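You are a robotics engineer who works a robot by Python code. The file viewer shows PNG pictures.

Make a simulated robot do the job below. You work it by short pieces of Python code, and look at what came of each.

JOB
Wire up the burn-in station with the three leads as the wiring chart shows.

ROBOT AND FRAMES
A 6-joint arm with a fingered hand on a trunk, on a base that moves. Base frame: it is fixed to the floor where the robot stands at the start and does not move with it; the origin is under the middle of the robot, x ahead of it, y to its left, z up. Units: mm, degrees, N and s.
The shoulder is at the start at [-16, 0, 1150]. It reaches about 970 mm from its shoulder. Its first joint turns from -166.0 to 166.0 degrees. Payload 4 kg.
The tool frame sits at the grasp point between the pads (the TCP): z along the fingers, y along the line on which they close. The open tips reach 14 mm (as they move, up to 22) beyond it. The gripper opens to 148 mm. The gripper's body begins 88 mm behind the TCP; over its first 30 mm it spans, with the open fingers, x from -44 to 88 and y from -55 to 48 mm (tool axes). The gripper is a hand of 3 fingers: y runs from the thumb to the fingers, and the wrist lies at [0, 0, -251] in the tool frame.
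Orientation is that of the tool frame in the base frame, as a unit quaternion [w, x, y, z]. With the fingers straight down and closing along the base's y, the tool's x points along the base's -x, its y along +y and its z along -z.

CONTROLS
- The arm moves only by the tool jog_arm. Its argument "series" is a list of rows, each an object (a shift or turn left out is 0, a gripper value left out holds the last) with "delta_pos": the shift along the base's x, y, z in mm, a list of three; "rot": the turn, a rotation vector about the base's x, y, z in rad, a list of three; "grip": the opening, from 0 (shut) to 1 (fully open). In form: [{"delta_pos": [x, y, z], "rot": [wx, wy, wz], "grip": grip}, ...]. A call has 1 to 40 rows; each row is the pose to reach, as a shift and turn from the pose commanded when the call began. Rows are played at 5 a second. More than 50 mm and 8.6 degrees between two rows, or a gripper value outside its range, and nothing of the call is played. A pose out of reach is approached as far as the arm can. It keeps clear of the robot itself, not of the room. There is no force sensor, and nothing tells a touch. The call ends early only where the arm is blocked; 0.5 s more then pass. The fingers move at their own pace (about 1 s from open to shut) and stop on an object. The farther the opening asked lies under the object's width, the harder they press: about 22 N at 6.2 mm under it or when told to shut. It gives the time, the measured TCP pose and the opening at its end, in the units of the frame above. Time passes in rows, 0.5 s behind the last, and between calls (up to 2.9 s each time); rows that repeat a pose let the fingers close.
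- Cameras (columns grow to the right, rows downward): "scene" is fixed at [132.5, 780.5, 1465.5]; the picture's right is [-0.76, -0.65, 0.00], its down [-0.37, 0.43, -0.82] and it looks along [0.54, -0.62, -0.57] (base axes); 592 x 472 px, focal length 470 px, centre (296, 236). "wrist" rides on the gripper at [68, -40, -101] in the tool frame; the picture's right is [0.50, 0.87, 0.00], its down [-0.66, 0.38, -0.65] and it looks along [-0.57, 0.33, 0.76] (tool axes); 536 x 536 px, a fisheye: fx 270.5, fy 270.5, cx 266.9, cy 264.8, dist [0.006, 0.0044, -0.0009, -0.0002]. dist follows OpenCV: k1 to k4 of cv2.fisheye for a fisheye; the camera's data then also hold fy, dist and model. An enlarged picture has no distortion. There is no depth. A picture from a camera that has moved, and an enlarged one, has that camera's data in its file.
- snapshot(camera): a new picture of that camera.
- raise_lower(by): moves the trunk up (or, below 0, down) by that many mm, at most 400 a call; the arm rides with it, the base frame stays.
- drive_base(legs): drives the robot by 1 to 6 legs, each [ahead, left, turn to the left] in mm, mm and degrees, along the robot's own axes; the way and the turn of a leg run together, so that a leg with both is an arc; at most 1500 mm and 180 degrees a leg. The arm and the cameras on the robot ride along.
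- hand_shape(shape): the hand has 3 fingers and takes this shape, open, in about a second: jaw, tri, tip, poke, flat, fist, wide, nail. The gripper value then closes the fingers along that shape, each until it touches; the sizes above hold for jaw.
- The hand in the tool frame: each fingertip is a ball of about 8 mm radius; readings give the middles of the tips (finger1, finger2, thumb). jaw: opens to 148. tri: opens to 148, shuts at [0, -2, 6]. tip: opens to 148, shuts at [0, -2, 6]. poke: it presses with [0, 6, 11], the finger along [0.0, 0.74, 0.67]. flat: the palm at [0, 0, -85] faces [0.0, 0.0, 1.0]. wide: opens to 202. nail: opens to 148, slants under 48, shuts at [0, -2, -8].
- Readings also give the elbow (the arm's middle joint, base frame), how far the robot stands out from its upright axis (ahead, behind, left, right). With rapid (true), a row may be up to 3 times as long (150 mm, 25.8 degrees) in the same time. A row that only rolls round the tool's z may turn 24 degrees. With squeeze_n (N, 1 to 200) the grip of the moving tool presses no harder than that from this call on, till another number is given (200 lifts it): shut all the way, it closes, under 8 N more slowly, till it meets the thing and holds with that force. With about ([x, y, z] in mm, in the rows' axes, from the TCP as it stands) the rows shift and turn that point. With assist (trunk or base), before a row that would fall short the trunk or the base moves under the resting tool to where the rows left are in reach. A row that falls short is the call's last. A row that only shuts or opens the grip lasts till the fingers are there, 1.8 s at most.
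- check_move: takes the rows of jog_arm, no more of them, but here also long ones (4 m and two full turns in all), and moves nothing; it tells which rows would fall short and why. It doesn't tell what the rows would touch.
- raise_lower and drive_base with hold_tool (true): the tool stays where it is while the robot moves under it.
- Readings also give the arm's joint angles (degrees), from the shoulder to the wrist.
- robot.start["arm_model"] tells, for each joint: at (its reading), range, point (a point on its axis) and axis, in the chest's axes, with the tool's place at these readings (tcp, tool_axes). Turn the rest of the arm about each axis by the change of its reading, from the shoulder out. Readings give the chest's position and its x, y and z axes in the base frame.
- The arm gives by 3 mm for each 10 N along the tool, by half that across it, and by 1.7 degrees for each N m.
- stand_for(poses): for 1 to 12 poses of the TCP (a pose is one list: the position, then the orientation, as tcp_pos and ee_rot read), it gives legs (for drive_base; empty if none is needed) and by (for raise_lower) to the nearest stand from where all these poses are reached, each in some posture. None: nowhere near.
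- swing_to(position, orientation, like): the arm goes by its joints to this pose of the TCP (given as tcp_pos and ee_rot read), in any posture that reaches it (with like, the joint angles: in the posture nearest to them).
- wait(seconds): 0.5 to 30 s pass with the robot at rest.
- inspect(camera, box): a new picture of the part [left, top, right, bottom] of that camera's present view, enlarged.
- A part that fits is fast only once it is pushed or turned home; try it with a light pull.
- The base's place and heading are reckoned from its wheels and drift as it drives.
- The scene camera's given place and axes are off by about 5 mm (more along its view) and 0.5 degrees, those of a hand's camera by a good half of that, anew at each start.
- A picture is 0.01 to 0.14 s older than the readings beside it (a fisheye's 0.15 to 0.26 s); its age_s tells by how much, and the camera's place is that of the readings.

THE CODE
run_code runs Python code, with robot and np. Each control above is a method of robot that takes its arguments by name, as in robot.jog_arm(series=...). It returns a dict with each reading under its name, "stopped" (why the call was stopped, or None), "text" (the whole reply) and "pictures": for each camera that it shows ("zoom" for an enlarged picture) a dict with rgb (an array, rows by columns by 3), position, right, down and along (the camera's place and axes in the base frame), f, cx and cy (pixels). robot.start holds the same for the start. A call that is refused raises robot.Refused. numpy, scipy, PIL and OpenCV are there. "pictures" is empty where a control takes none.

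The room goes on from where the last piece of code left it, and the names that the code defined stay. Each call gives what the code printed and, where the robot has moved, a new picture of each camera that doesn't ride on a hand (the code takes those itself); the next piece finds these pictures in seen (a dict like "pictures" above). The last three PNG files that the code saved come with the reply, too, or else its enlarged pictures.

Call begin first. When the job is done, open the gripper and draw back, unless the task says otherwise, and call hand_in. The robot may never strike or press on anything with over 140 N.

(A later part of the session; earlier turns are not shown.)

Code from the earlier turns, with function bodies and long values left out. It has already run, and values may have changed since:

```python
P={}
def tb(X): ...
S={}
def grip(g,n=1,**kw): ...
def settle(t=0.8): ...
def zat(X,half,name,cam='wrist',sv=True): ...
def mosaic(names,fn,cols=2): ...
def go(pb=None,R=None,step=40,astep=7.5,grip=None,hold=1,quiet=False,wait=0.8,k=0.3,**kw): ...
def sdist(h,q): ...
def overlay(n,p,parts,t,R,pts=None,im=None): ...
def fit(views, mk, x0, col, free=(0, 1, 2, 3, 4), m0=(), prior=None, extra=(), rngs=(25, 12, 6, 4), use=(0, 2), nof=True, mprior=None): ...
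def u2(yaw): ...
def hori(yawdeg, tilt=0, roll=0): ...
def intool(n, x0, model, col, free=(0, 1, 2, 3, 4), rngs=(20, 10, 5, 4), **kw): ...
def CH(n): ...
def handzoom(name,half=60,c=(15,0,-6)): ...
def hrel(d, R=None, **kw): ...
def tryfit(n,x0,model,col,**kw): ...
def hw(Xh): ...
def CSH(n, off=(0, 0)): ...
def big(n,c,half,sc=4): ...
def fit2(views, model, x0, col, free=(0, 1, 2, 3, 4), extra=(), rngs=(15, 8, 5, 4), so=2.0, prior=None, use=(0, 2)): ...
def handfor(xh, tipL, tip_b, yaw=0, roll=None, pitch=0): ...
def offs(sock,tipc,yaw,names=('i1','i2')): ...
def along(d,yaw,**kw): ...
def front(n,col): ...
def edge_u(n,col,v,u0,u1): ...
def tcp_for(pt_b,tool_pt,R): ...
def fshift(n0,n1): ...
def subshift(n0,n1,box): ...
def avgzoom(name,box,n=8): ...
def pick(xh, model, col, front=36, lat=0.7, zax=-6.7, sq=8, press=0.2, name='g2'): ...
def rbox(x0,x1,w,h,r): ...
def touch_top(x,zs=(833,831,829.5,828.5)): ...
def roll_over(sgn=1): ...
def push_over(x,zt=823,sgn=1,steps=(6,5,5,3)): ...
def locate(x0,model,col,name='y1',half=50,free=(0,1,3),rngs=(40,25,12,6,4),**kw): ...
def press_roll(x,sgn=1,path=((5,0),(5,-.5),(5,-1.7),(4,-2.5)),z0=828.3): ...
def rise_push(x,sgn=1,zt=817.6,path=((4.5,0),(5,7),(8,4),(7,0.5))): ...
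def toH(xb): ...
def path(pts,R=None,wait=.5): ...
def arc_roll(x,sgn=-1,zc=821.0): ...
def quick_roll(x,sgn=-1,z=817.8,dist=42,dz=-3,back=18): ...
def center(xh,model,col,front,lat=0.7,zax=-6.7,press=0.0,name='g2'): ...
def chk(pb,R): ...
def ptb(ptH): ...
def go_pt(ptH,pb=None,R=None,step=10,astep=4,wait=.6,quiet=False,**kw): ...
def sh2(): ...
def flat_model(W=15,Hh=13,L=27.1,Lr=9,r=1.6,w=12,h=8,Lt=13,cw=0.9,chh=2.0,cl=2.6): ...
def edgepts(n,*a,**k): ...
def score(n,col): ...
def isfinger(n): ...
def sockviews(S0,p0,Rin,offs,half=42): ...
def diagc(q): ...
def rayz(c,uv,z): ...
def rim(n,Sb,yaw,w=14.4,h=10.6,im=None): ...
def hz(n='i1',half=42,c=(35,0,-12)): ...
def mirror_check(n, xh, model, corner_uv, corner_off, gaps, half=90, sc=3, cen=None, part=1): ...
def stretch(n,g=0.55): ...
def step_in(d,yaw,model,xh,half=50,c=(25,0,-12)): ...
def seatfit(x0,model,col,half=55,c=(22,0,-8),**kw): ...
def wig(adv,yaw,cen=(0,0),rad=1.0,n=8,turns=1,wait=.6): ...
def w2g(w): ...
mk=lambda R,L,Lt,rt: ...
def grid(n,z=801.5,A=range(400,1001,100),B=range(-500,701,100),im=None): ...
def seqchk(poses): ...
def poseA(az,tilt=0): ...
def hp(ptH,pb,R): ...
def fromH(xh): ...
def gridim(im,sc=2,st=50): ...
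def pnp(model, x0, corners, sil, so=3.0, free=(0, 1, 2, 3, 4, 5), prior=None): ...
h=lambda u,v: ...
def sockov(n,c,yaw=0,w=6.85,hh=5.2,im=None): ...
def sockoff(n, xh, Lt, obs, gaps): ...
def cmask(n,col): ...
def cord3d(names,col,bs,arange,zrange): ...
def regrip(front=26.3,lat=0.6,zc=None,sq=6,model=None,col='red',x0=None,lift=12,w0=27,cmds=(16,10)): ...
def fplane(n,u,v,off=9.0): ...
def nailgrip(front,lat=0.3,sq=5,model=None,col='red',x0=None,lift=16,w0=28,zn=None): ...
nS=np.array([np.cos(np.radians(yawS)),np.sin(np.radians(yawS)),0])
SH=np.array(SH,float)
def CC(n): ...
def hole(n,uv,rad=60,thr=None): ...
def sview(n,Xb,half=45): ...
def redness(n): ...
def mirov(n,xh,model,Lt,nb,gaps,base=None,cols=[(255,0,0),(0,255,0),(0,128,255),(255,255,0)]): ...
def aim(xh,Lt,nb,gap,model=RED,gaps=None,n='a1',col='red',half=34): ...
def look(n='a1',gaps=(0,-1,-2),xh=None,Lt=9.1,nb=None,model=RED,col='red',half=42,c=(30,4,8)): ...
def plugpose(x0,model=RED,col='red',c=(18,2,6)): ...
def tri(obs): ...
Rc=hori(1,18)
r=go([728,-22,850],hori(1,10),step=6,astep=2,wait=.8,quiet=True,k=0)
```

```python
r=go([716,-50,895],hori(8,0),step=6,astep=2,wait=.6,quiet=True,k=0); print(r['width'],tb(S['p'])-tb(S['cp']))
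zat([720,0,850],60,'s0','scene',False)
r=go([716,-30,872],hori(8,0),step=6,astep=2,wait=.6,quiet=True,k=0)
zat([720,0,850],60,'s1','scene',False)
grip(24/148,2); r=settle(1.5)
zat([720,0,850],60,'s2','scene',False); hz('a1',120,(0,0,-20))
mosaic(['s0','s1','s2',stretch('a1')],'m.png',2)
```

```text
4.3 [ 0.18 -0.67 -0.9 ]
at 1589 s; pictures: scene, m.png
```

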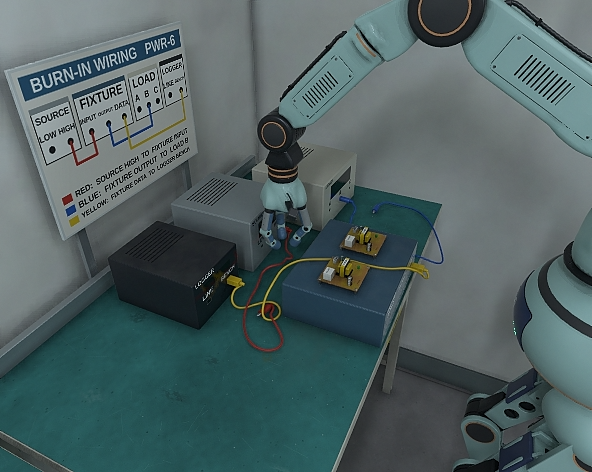

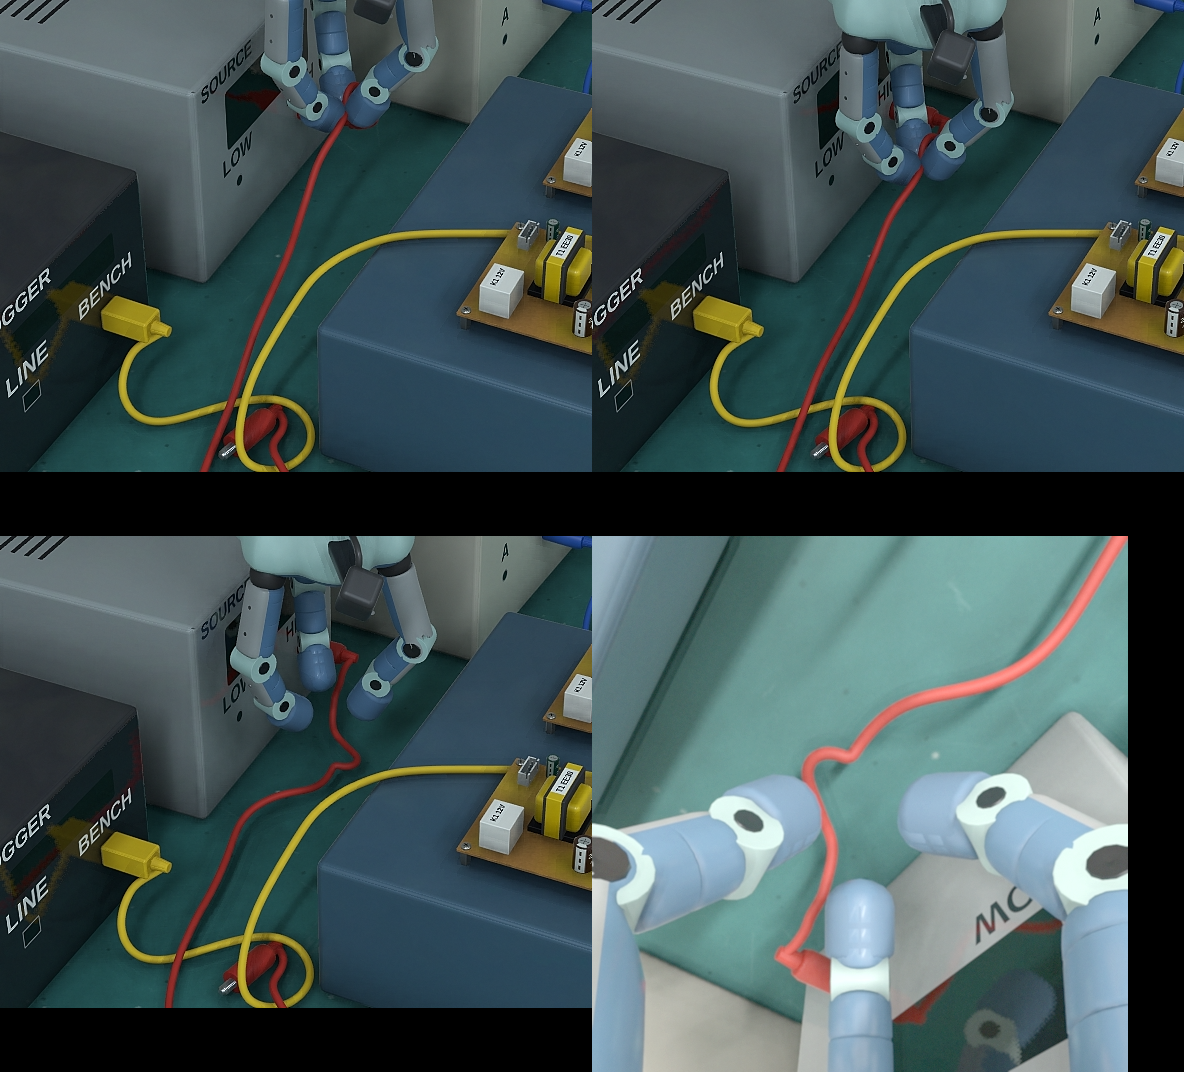

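```python
r=go([720,-30,910],hori(1,0),step=10,wait=0,quiet=True,k=0)
for i,p in enumerate([[722,-70,975],[780,-70,975],[670,-70,975]]):
    go(p,hori(1,0),step=30,wait=1.0,quiet=True,k=0); zat([725,-10,815],100,'w%d'%(i+1),'wrist',False)
cr=cord3d(['w1','w2','w3'],'red',np.arange(-80,100,10),(680,765),(800,860)); print(cr.round(1))
mosaic(['w1','w2','w3'],'m.png',3)
```

```text
[[731.8 -80.  837.3]
 [730.3 -70.  829.7]
 [724.  -60.  822.1]
 [710.5 -50.  820.9]
 [700.8 -40.  821. ]
 [707.3 -30.  817.3]
 [709.7 -20.  821.1]
 [711.  -10.  819.5]
 [714.5   0.  822.2]
 [721.9  10.  823.1]
 [729.2  20.  822.4]
 [733.4  30.  821.4]
 [734.   40.  819.8]
 [732.3  50.  818.5]
 [729.9  60.  817.5]
 [727.8  70.  816.1]
 [725.7  80.  816.1]
 [724.5  90.  814.2]]
at 1597 s; pictures: scene, m.png
```

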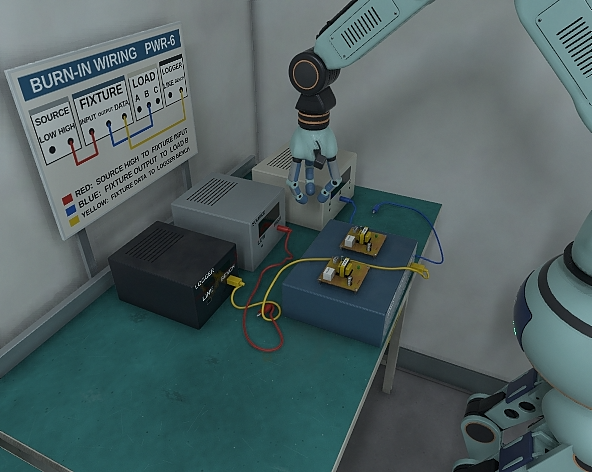

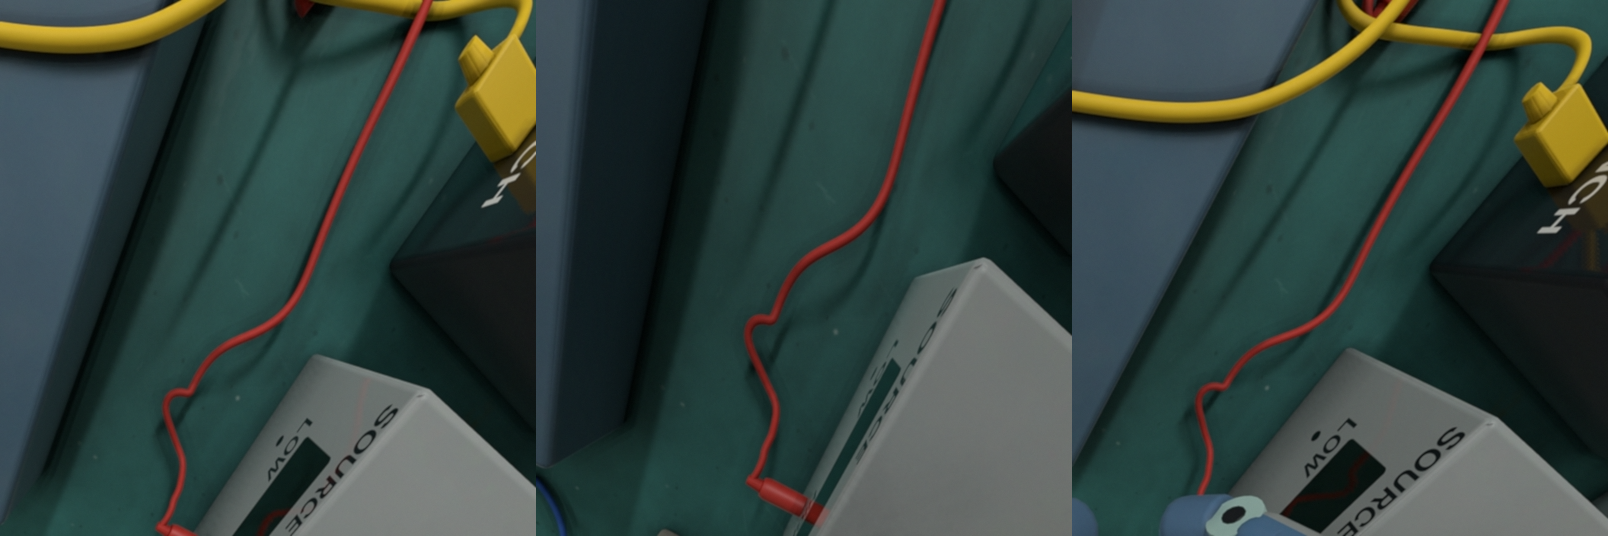

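```python
for i,p in enumerate([[722,-50,1010],[780,-50,1010],[660,-50,1010]]):
    go(p,hori(1,0),step=30,wait=1.0,quiet=True,k=0); zat([670,50,870],100,'y%d'%(i+1),'wrist',False)
cy=cord3d(['y1','y2','y3'],'yellow',np.arange(0,130,10),(620,700),(845,905)); print(cy.round(1))
mosaic(['y1','y2','y3'],'m.png',3)
```

```text
[[622.3  30.  898.1]
 [638.1  40.  897.3]
 [648.6  50.  894.3]
 [656.4  60.  891.6]
 [662.2  70.  889.1]
 [664.9  80.  904.1]
 [675.9  90.  865.4]
 [670.9 100.  867.9]
 [654.8 110.  903.9]]
at 1603 s; pictures: scene, m.png
```

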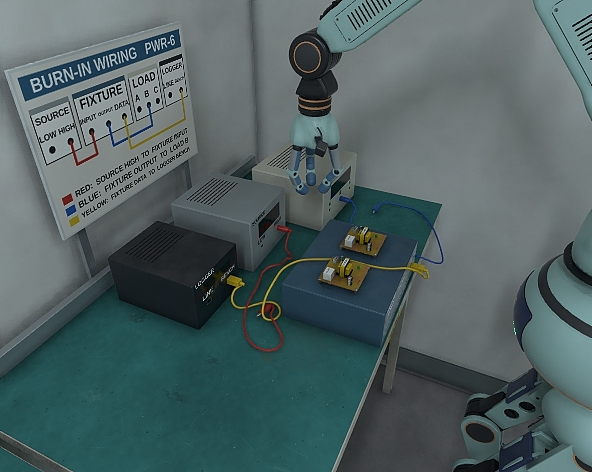

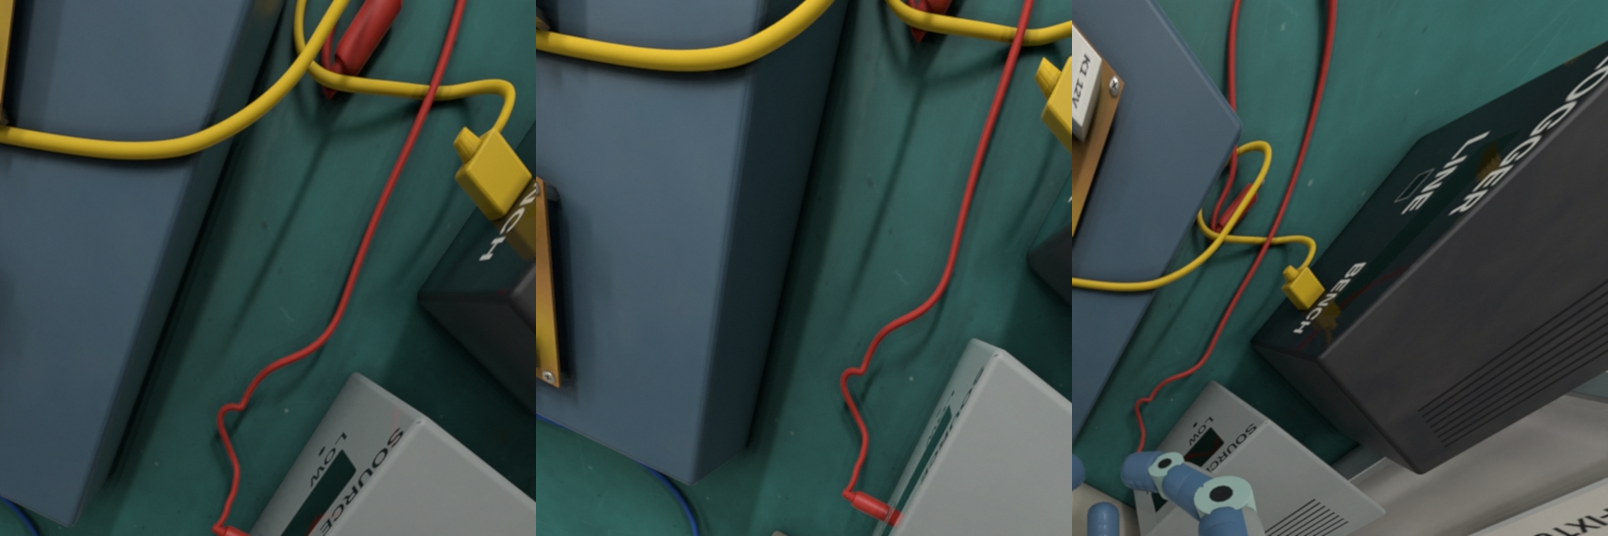

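```python
grip(25/148,1)
go([734,29,975],hori(1,13),step=30,astep=5,wait=.5,quiet=True,k=0)
for z in [900,865,840,828,820.5]:
    r=go([734,29,z],step=15 if z>860 else 5,wait=.6,quiet=True,k=0); print(z,tb(S['p'])-tb(S['cp']),r['stopped'])
    if z==828: hz('a0',90,(0,0,0))
hz('a1',90,(0,0,0)); zat(ptb([0,0,20]),45,'s1','scene',False)
mosaic([stretch('a0'),stretch('a1'),stretch('s1')],'m.png',3)
```

```text
900 [ 0.51 -0.14 -0.2 ] None
865 [0.29 0.55 0.2 ] None
840 [-0.48  0.04  0.7 ] None
828 [ 0.48 -1.69  0.3 ] None
820.5 [ 1.06 -1.13 -0.5 ] None
at 1614 s; pictures: scene, m.png
```

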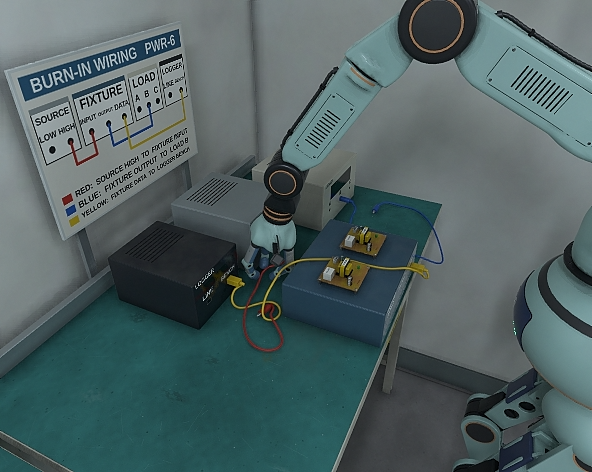

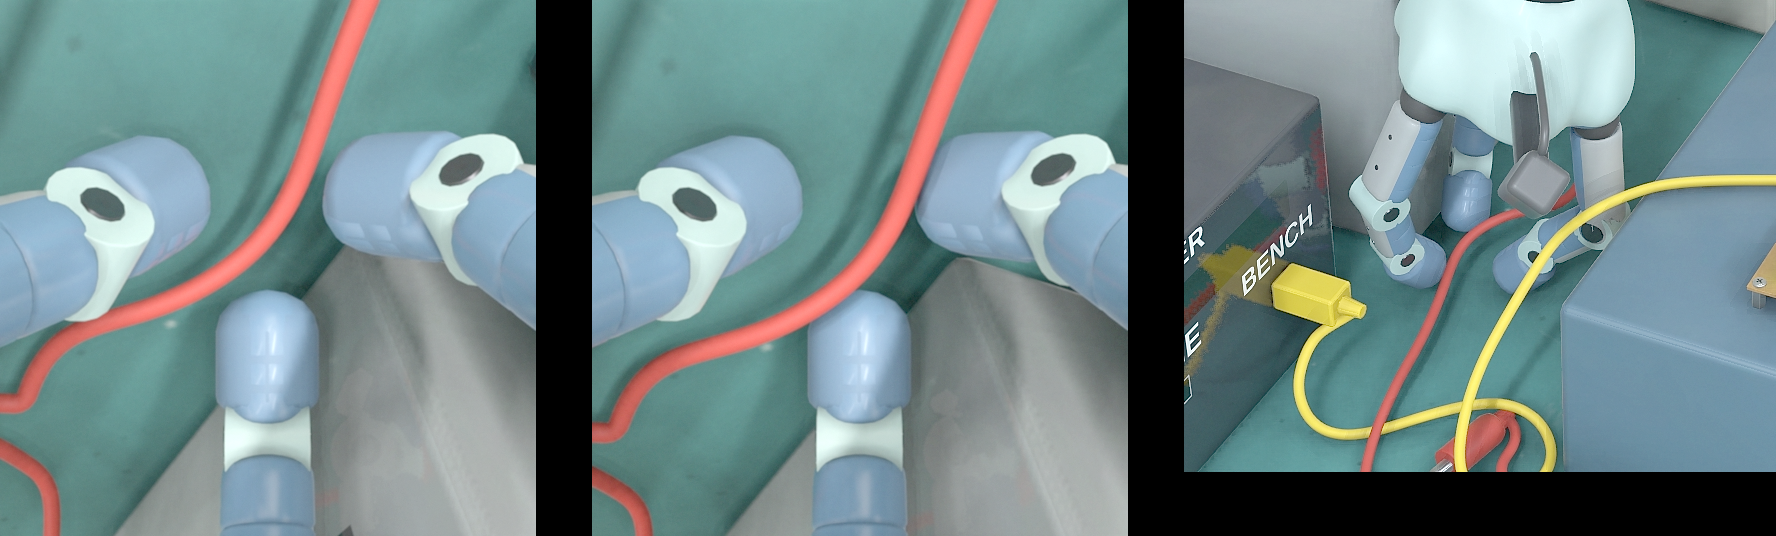

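```python
r=grip(15/148,2,squeeze_n=6); r=go([734,29,817.5],step=3,wait=.5,quiet=True,k=0); print(tb(S['p'])-tb(S['cp'])); hz('a0',70,(0,0,0))
r=go([734,29,816.5],step=3,wait=0,quiet=True,k=0)
r=grip(0,2,squeeze_n=6); r=settle(.6); print(r['width'],r['fingertips'],tb(S['p'])-tb(S['cp']))
hz('a1',70,(0,0,0)); 
r=go([728,29,845],hori(1,8),step=6,astep=2,wait=.8,quiet=True,k=0); print(r['width'],r['fingertips'])
hz('a2',70,(0,0,0)); zat(ptb([0,0,0]),25,'s1','scene',False)
mosaic([stretch('a0'),stretch('a1'),stretch('a2'),stretch('s1')],'m.png',2)
```

```text
[-0.   -0.83  0.1 ]
0.0 [[6.1, 3.1, 8.0], [-6.1, 4.8, 7.9], [0.1, -4.5, 6.6]] [-0.05 -0.29  1.1 ]
0.0 [[6.1, 3.1, 8.0], [-6.1, 4.8, 7.9], [0.1, -4.5, 6.6]]
at 1621 s; pictures: scene, m.png
```

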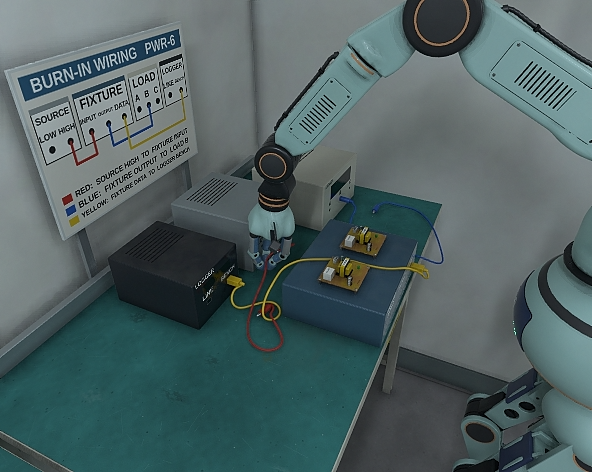

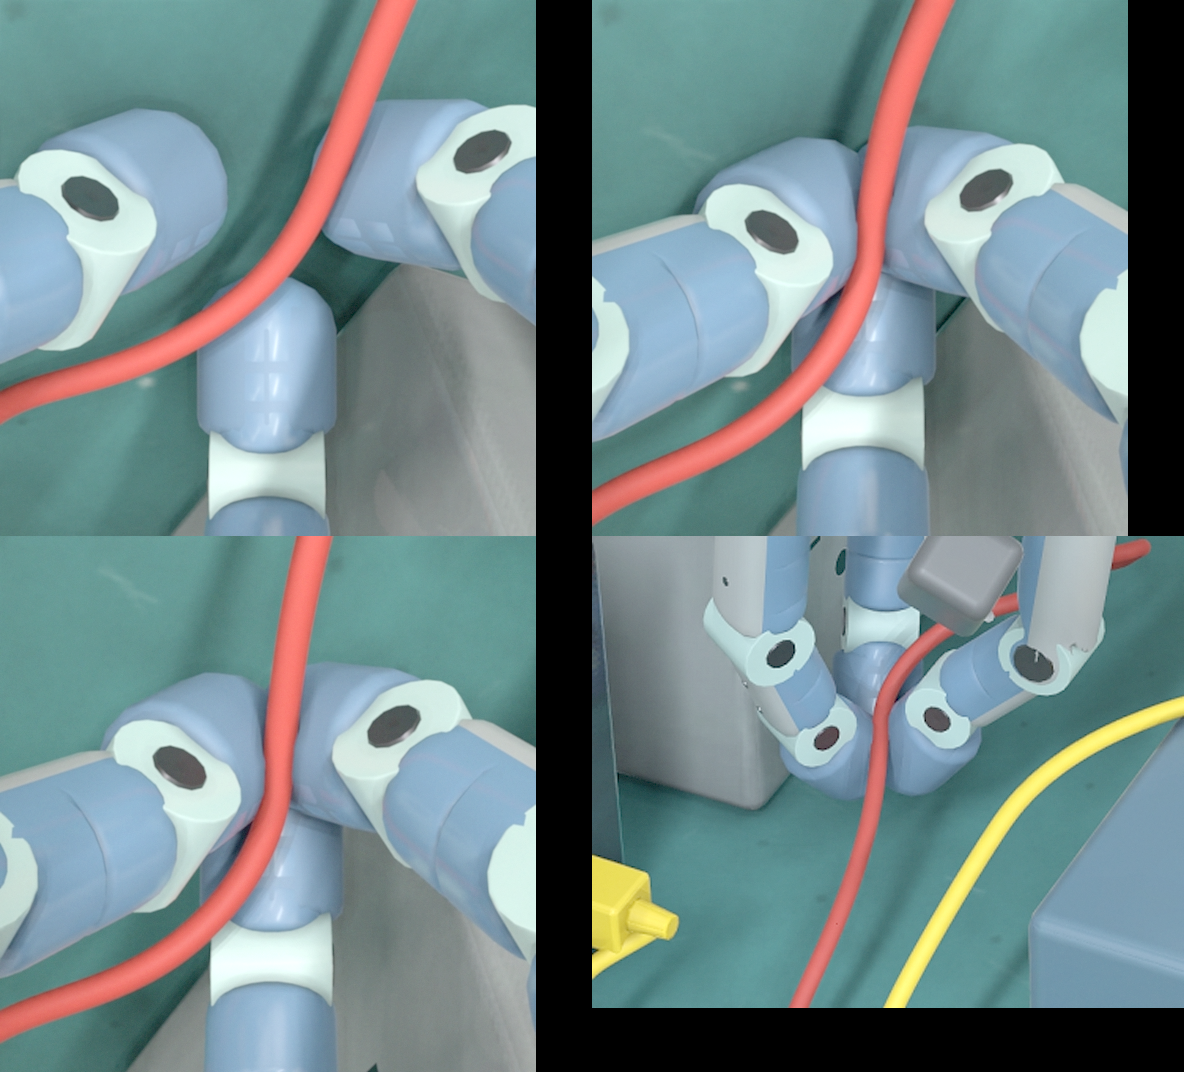

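```python
ims=[]
for p in [[722,30,900],[712,70,935],[700,120,960],[688,160,985]]:
    r=go(p,hori(1,0),step=8,astep=2,wait=.6,quiet=True,k=0); e=tb(S['p'])-tb(S['cp']); print(p,e,r['width'])
    zat([690,90,880],75,'s1','scene',False); ims.append(P['s1']['rgb'])
    if np.linalg.norm(e)>3.2: break
mosaic(ims,'m.png',2)
```

```text
[722, 30, 900] [ 0.24 -0.74 -0.1 ] 0.0
[712, 70, 935] [ 0.86 -1.64 -1.5 ] 0.0
[700, 120, 960] [ 0.09 -0.75 -1.  ] 0.0
[688, 160, 985] [ 0.31 -1.28 -0.5 ] 0.0
at 1631 s; pictures: scene, m.png
```

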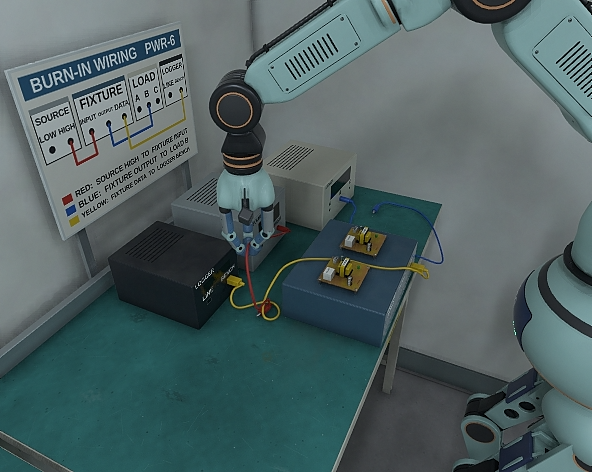

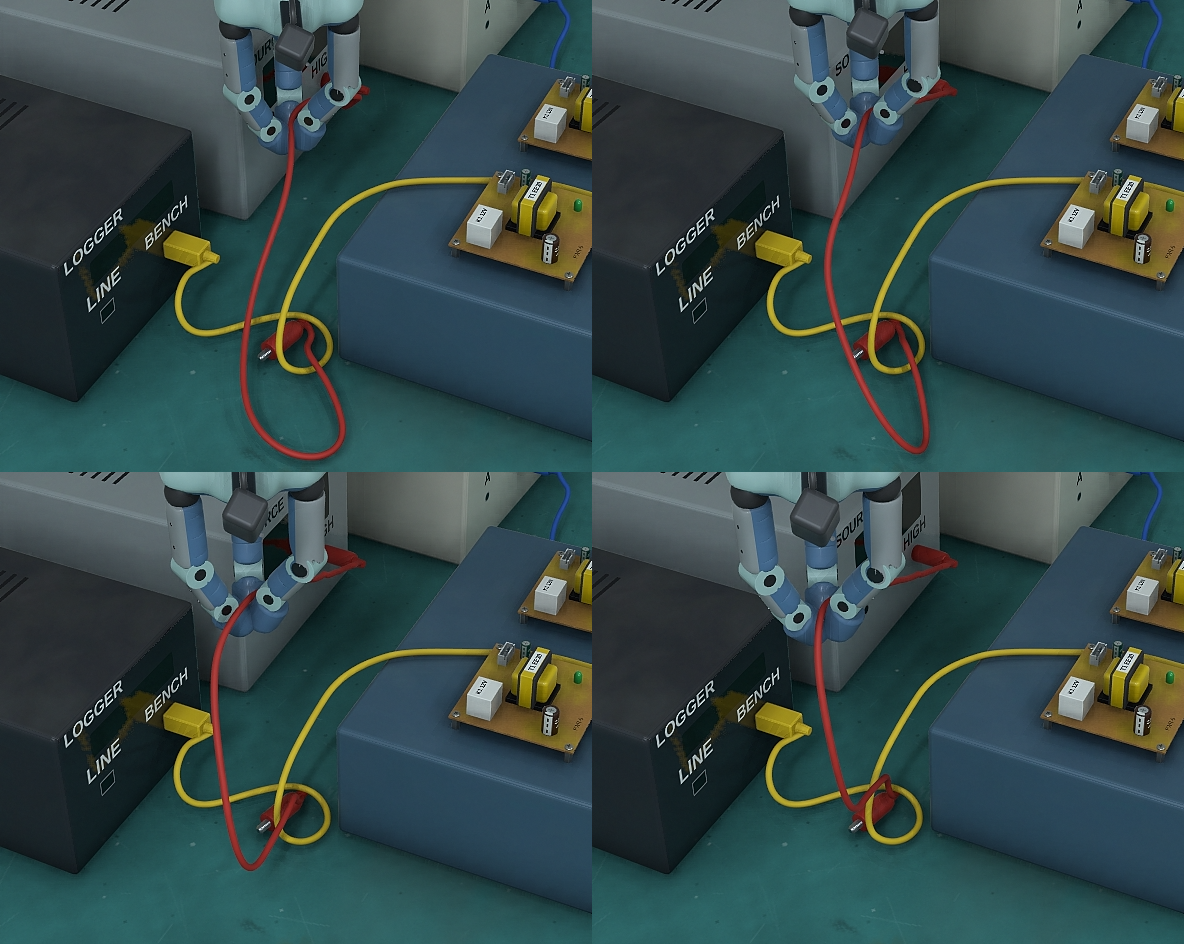

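```python
ims=[]
for p in [[650,160,990],[635,150,1010]]:
    r=go(p,hori(1,0),step=8,astep=2,wait=.8,quiet=True,k=0); e=tb(S['p'])-tb(S['cp']); print(p,e,r['width'])
    zat([670,135,850],45,'s1','scene',False); ims.append(P['s1']['rgb']); zat([670,135,830],75,'w1','wrist',False); ims.append(stretch('w1'))
mosaic(ims,'m.png',2)
```

```text
[650, 160, 990] [ 0.75 -1.32 -1.8 ] 0.0
[635, 150, 1010] [ 1.11 -2.11 -1.4 ] 0.0
at 1635 s; pictures: scene, m.png
```

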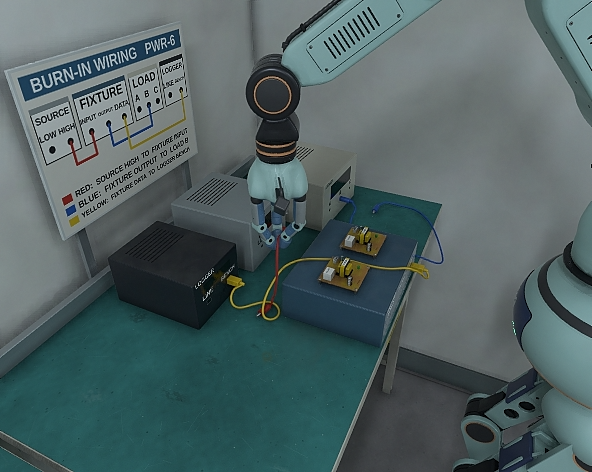

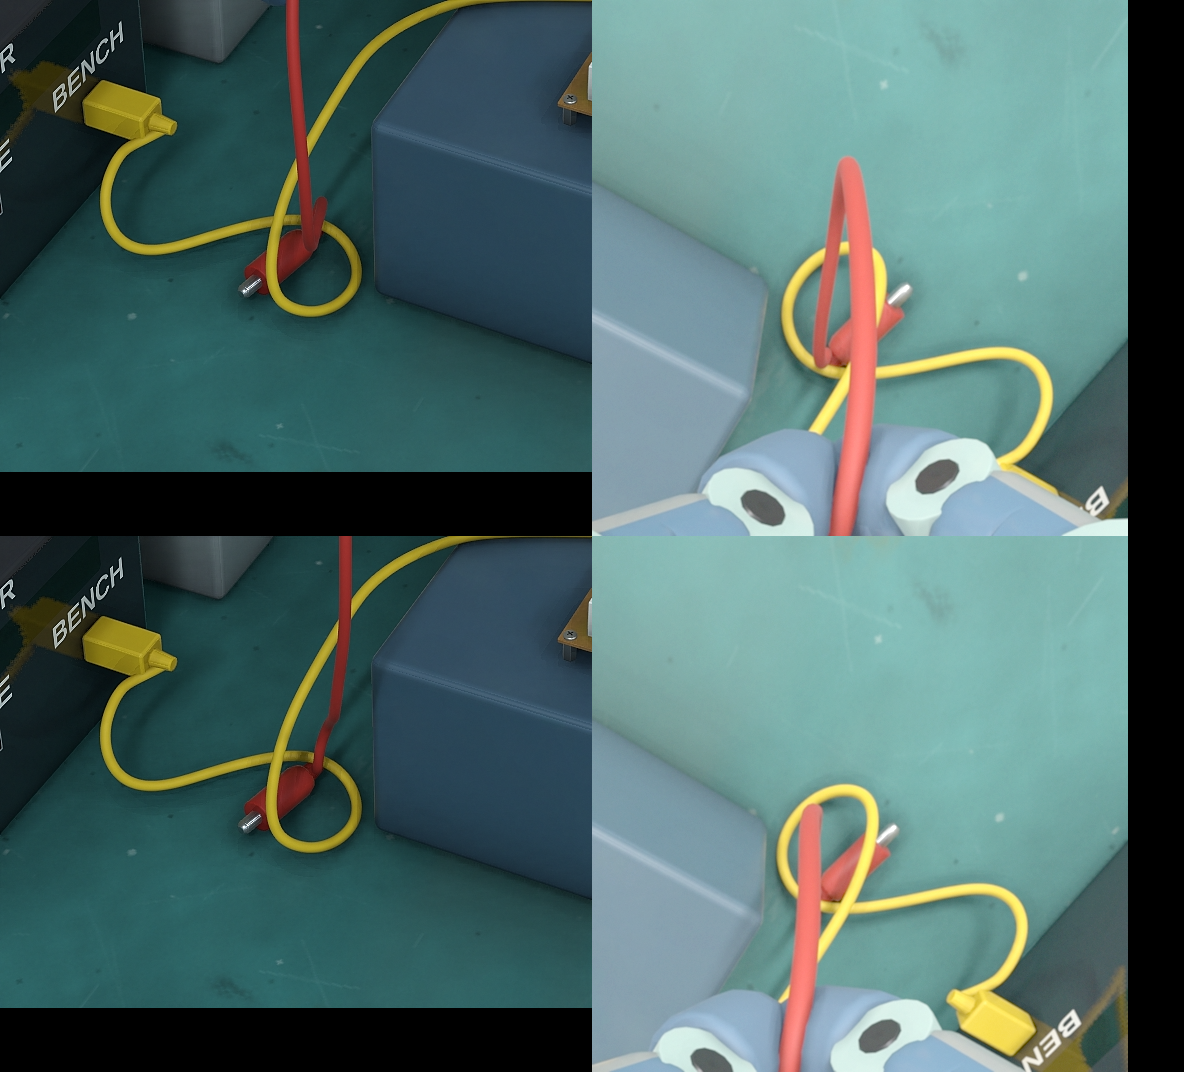

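```python
ims=[]
for p in [[642,142,1030],[646,138,1048],[648,138,1066]]:
    r=go(p,hori(1,0),step=4,astep=2,wait=.8,quiet=True,k=0); e=tb(S['p'])-tb(S['cp']); print(p,e,r['width'])
    zat([670,135,850],45,'s1','scene',False); ims.append(P['s1']['rgb'])
    if np.linalg.norm(e)>3.8: break
zat(SH-15*nS,16,'s2','scene',False); ims.append(P['s2']['rgb'])
mosaic(ims,'m.png',2)
```

```text
[642, 142, 1030] [ 1.85 -2.67 -2.3 ] 0.0
at 1637 s; pictures: scene, m.png
```

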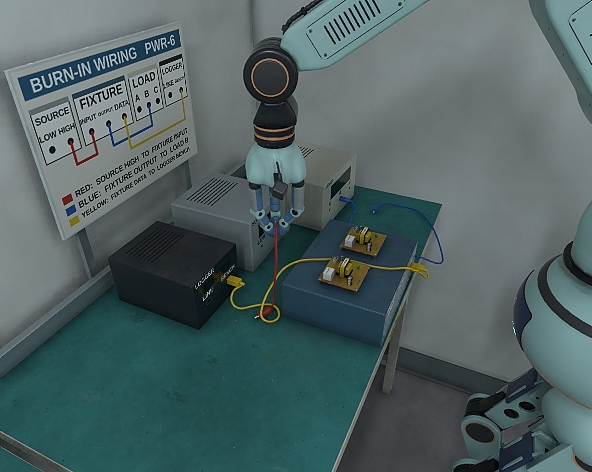

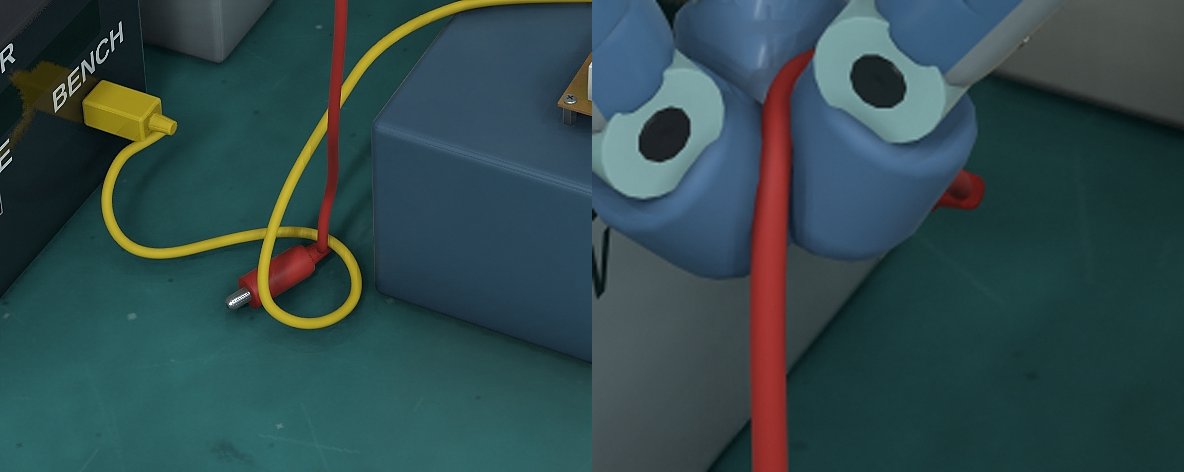

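```python
Ar=np.array([732,-99,846.]); dist=lambda p: np.linalg.norm(np.array(p)-Ar)
p=tb(S['cp']); u=(Ar-p)/dist(p)
r=go(p+8*u,step=4,wait=.6,quiet=True,k=0); print(tb(S['p'])-tb(S['cp']))
r=go(None,hori(45,0),astep=5,wait=.6,quiet=True,k=0); print(tb(S['p'])-tb(S['cp']))
ims=[]; hz('a1',80,(0,0,0)); ims.append(stretch('a1'))
for p in [[646,138,1034],[648,136,1046],[648,136,1056]]:
    r=go(p,step=3,wait=.8,quiet=True,k=0); e=tb(S['p'])-tb(S['cp']); print(p,round(dist(p)),e,r['width'])
    zat([670,135,850],45,'s1','scene',False); ims.append(P['s1']['rgb'])
    if np.linalg.norm(e)>4.2: break
mosaic(ims,'m.png',2)
```

```text
[ 1.59 -0.07 -1.25]
[ 1.31 -1.03 -0.25]
[646, 138, 1034] 314 [ 0.69 -1.46 -1.7 ] 0.0
[648, 136, 1046] 320 [ 1.34 -2.2  -1.2 ] 0.0
[648, 136, 1056] 326 [ 2.2  -4.63 -3.5 ] 0.0
at 1648 s; pictures: scene, m.png
```

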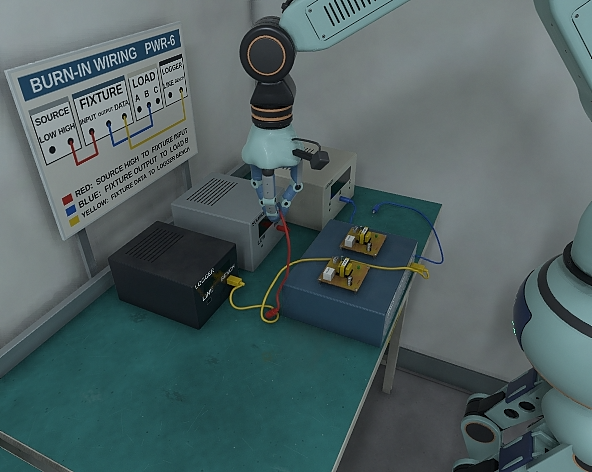

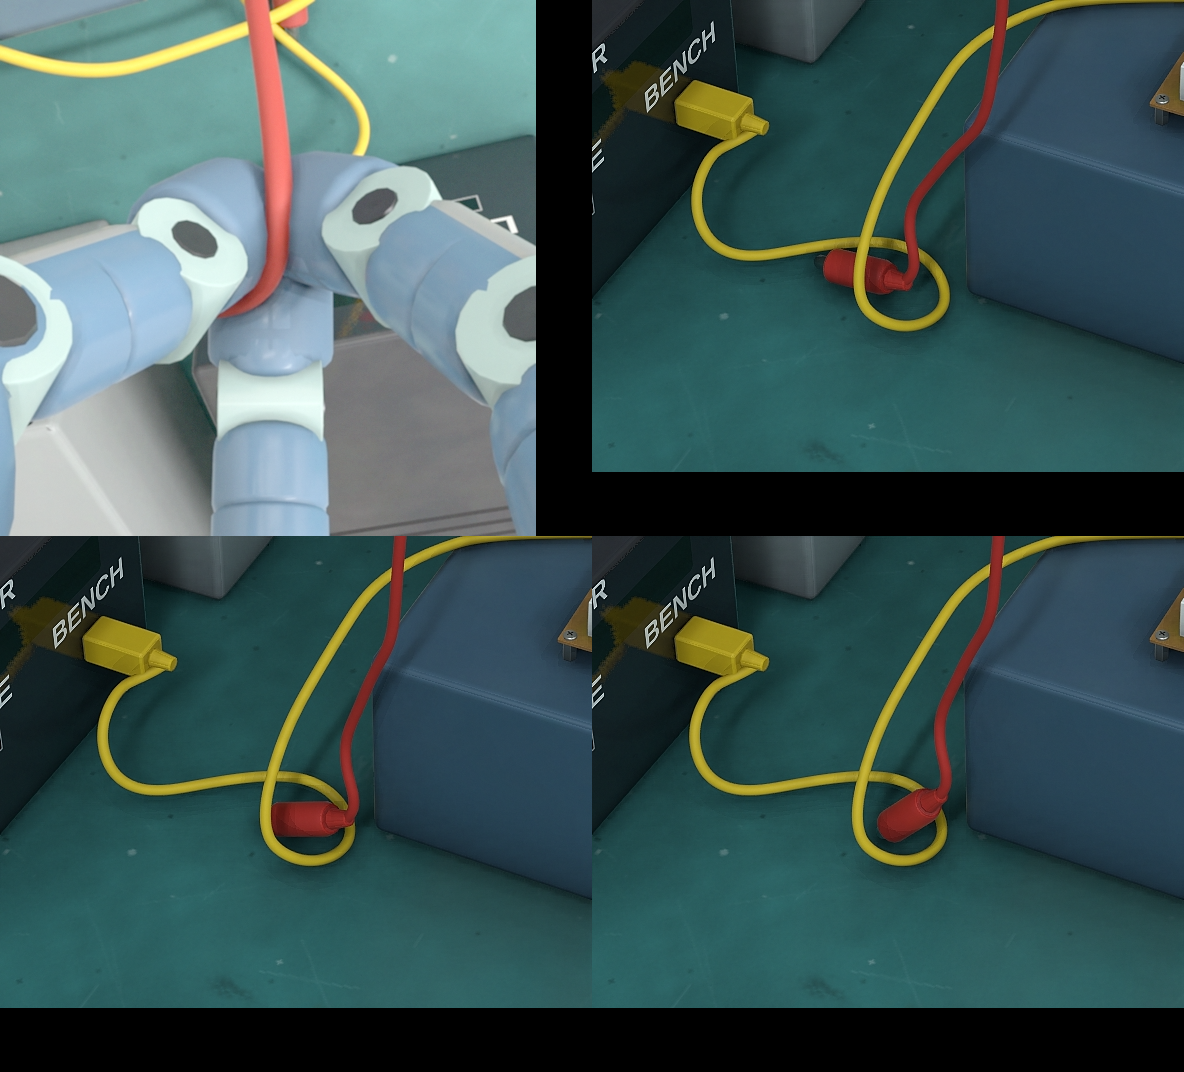

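```python
ims=[]
for p in [[650,122,1056],[650,112,1068]]:
    r=go(p,step=4,wait=.8,quiet=True,k=0); e=tb(S['p'])-tb(S['cp']); print(p,round(dist(p)),e,r['width'])
    zat([670,135,850],45,'s1','scene',False); ims.append(P['s1']['rgb'])
zat(SH-15*nS,16,'s2','scene',False); ims.append(P['s2']['rgb'])
zat([655,125,830],60,'w1','wrist',False); ims.append(stretch('w1'))
mosaic(ims,'m.png',2)
```

```text
[650, 122, 1056] 316 [ 0.87 -1.33 -0.9 ] 0.0
[650, 112, 1068] 317 [ 1.22 -2.46 -2.7 ] 0.0
at 1652 s; pictures: scene, m.png
```

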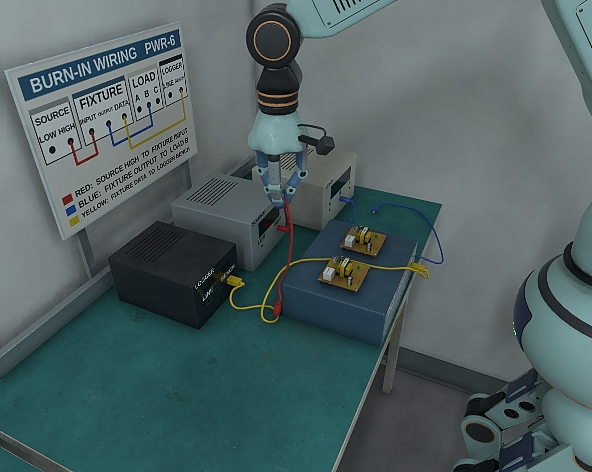

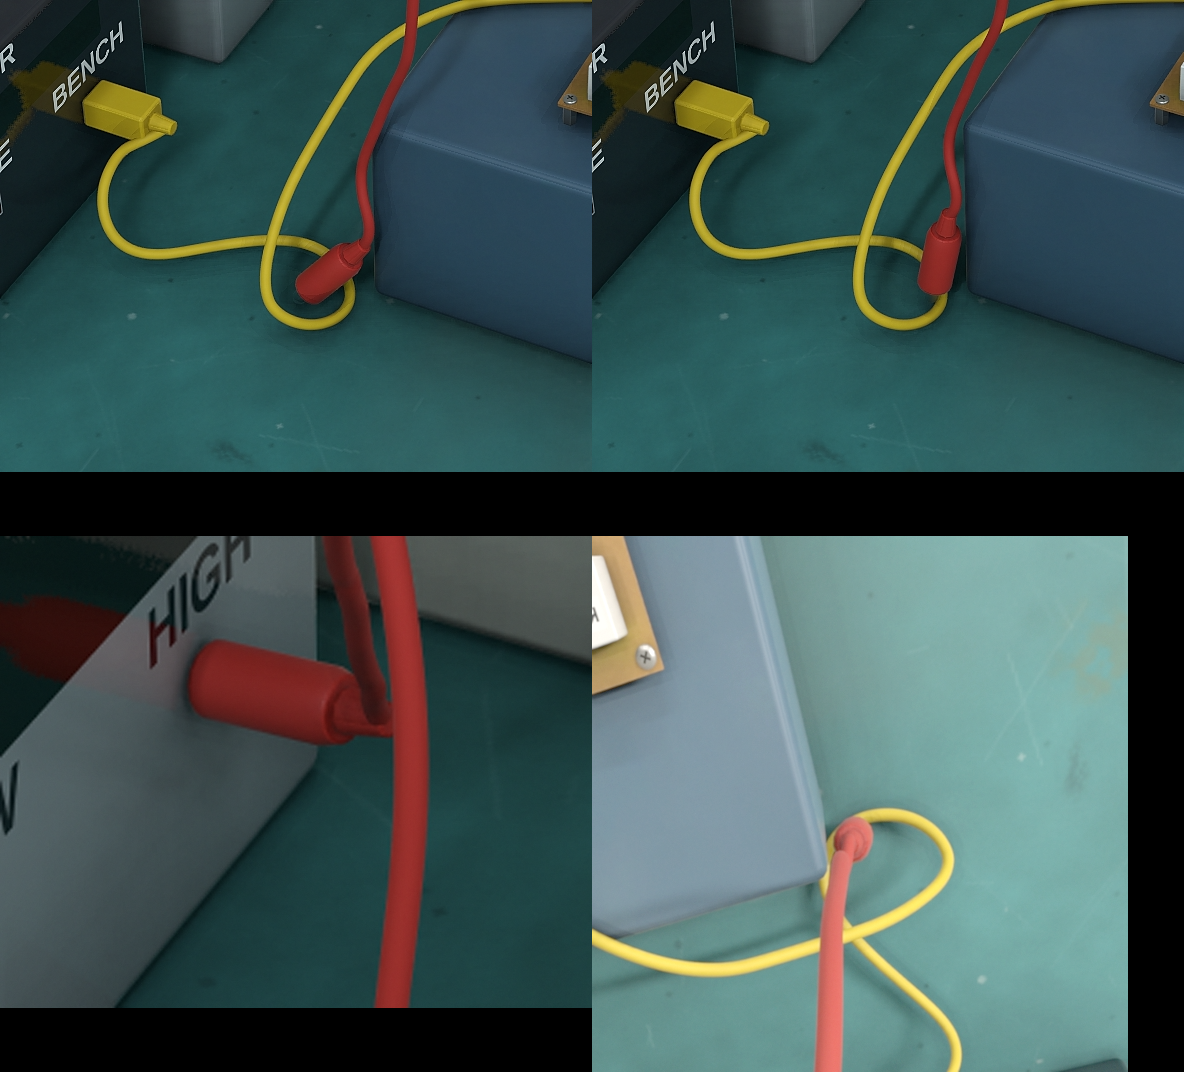

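```python
ims=[]
for p,h in [([636,112,1055],35),([615,116,1036],25),([600,135,1003],15),([600,160,955],10)]:
    r=go(p,hori(h,0),step=6,astep=3,wait=.8,quiet=True,k=0); e=tb(S['p'])-tb(S['cp']); print(p,round(dist(p)),e,r['width'])
    zat([640,150,850],55,'s1','scene',False); ims.append(P['s1']['rgb'])
    if np.linalg.norm(e)>4.2: break
mosaic(ims,'m.png',2)
```

```text
[636, 112, 1055] 312 [ 0.58 -0.55 -1.2 ] 0.0
[615, 116, 1036] 310 [-0.3 -1.4 -1. ] 0.0
[600, 135, 1003] 311 [ 0.41 -2.04 -0.2 ] 0.0
[600, 160, 955] 310 [ 0.65 -1.52 -0.1 ] 0.0
at 1662 s; pictures: scene, m.png
```

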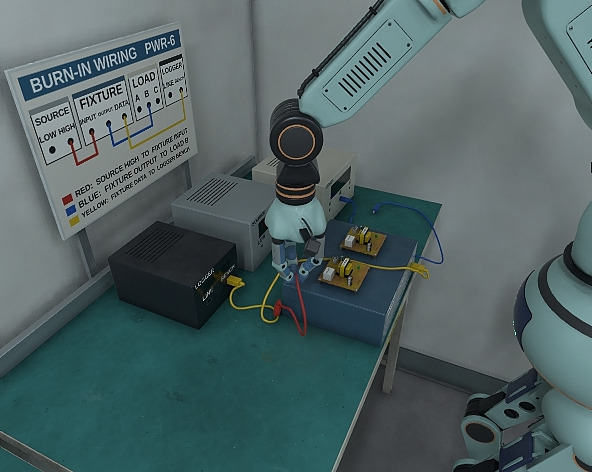

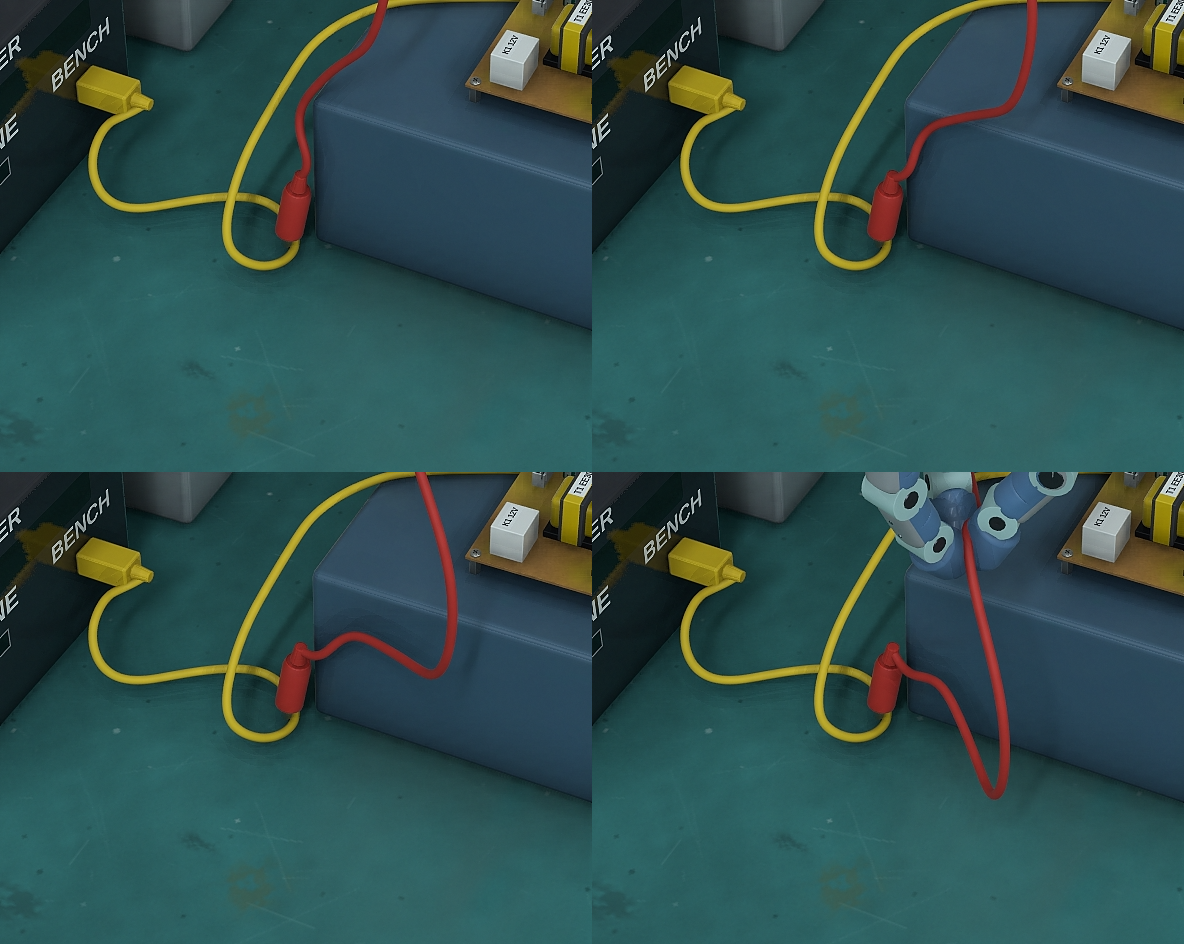

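```python
ims=[]
for p,h in [([600,172,945],20),([600,180,940],20),([600,190,935],20),([600,205,930],20),([600,225,925],20)]:
    r=go(p,hori(h,0),step=3,astep=3,wait=.6,quiet=True,k=0); e=tb(S['p'])-tb(S['cp']); print(p,round(dist(p)),e,r['width'])
    if np.linalg.norm(e)>3.3: break
zat([630,170,850],60,'s1','scene',False); hz('a1',80,(0,0,0))
mosaic(['s1',stretch('a1')],'m.png',2)
```

```text
[600, 172, 945] 317 [ 1.21 -2.14 -0.6 ] 0.0
[600, 180, 940] 323 [ 1.08 -2.61 -1.4 ] 0.0
[600, 190, 935] 330 [ 1.73 -3.43  0.1 ] 0.0
at 1668 s; pictures: scene, m.png
```

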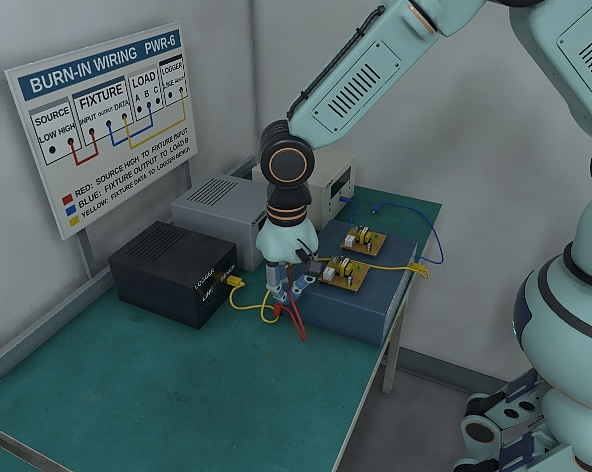

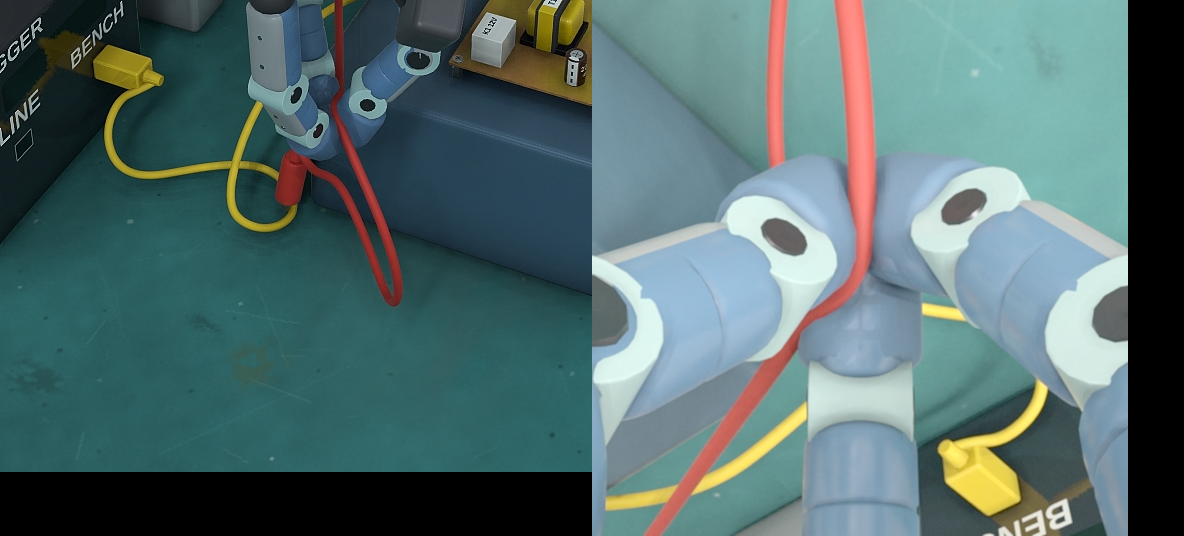

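```python
r=go([603,170,935],step=4,wait=.5,quiet=True,k=0); print(tb(S['p'])-tb(S['cp']))
r=grip(0,2,squeeze_n=1.5); r=settle(.8); print(r['width'],r['fingertips'])
for p,h in [([600,182,935],25),([600,192,932],25),([600,205,930],25),([600,225,925],25),([600,245,920],25)]:
    r=go(p,hori(h,0),step=3,astep=3,wait=.6,quiet=True,k=0); e=tb(S['p'])-tb(S['cp']); print(p,round(dist(p)),e,r['width'])
    if np.linalg.norm(e)>3.3: break
zat([630,170,850],60,'s1','scene',False); hz('a1',80,(0,0,0))
mosaic(['s1',stretch('a1')],'m.png',2)
```

```text
[ 1.63 -0.18  0.1 ]
0.0 [[4.6, 2.6, 8.0], [-6.1, 3.6, 9.4], [-0.2, -4.6, 7.2]]
[600, 182, 935] 323 [ 1.15 -1.09 -1.4 ] 0.0
[600, 192, 932] 331 [ 1.26 -2.38 -2.1 ] 0.0
at 1675 s; pictures: scene, m.png
```

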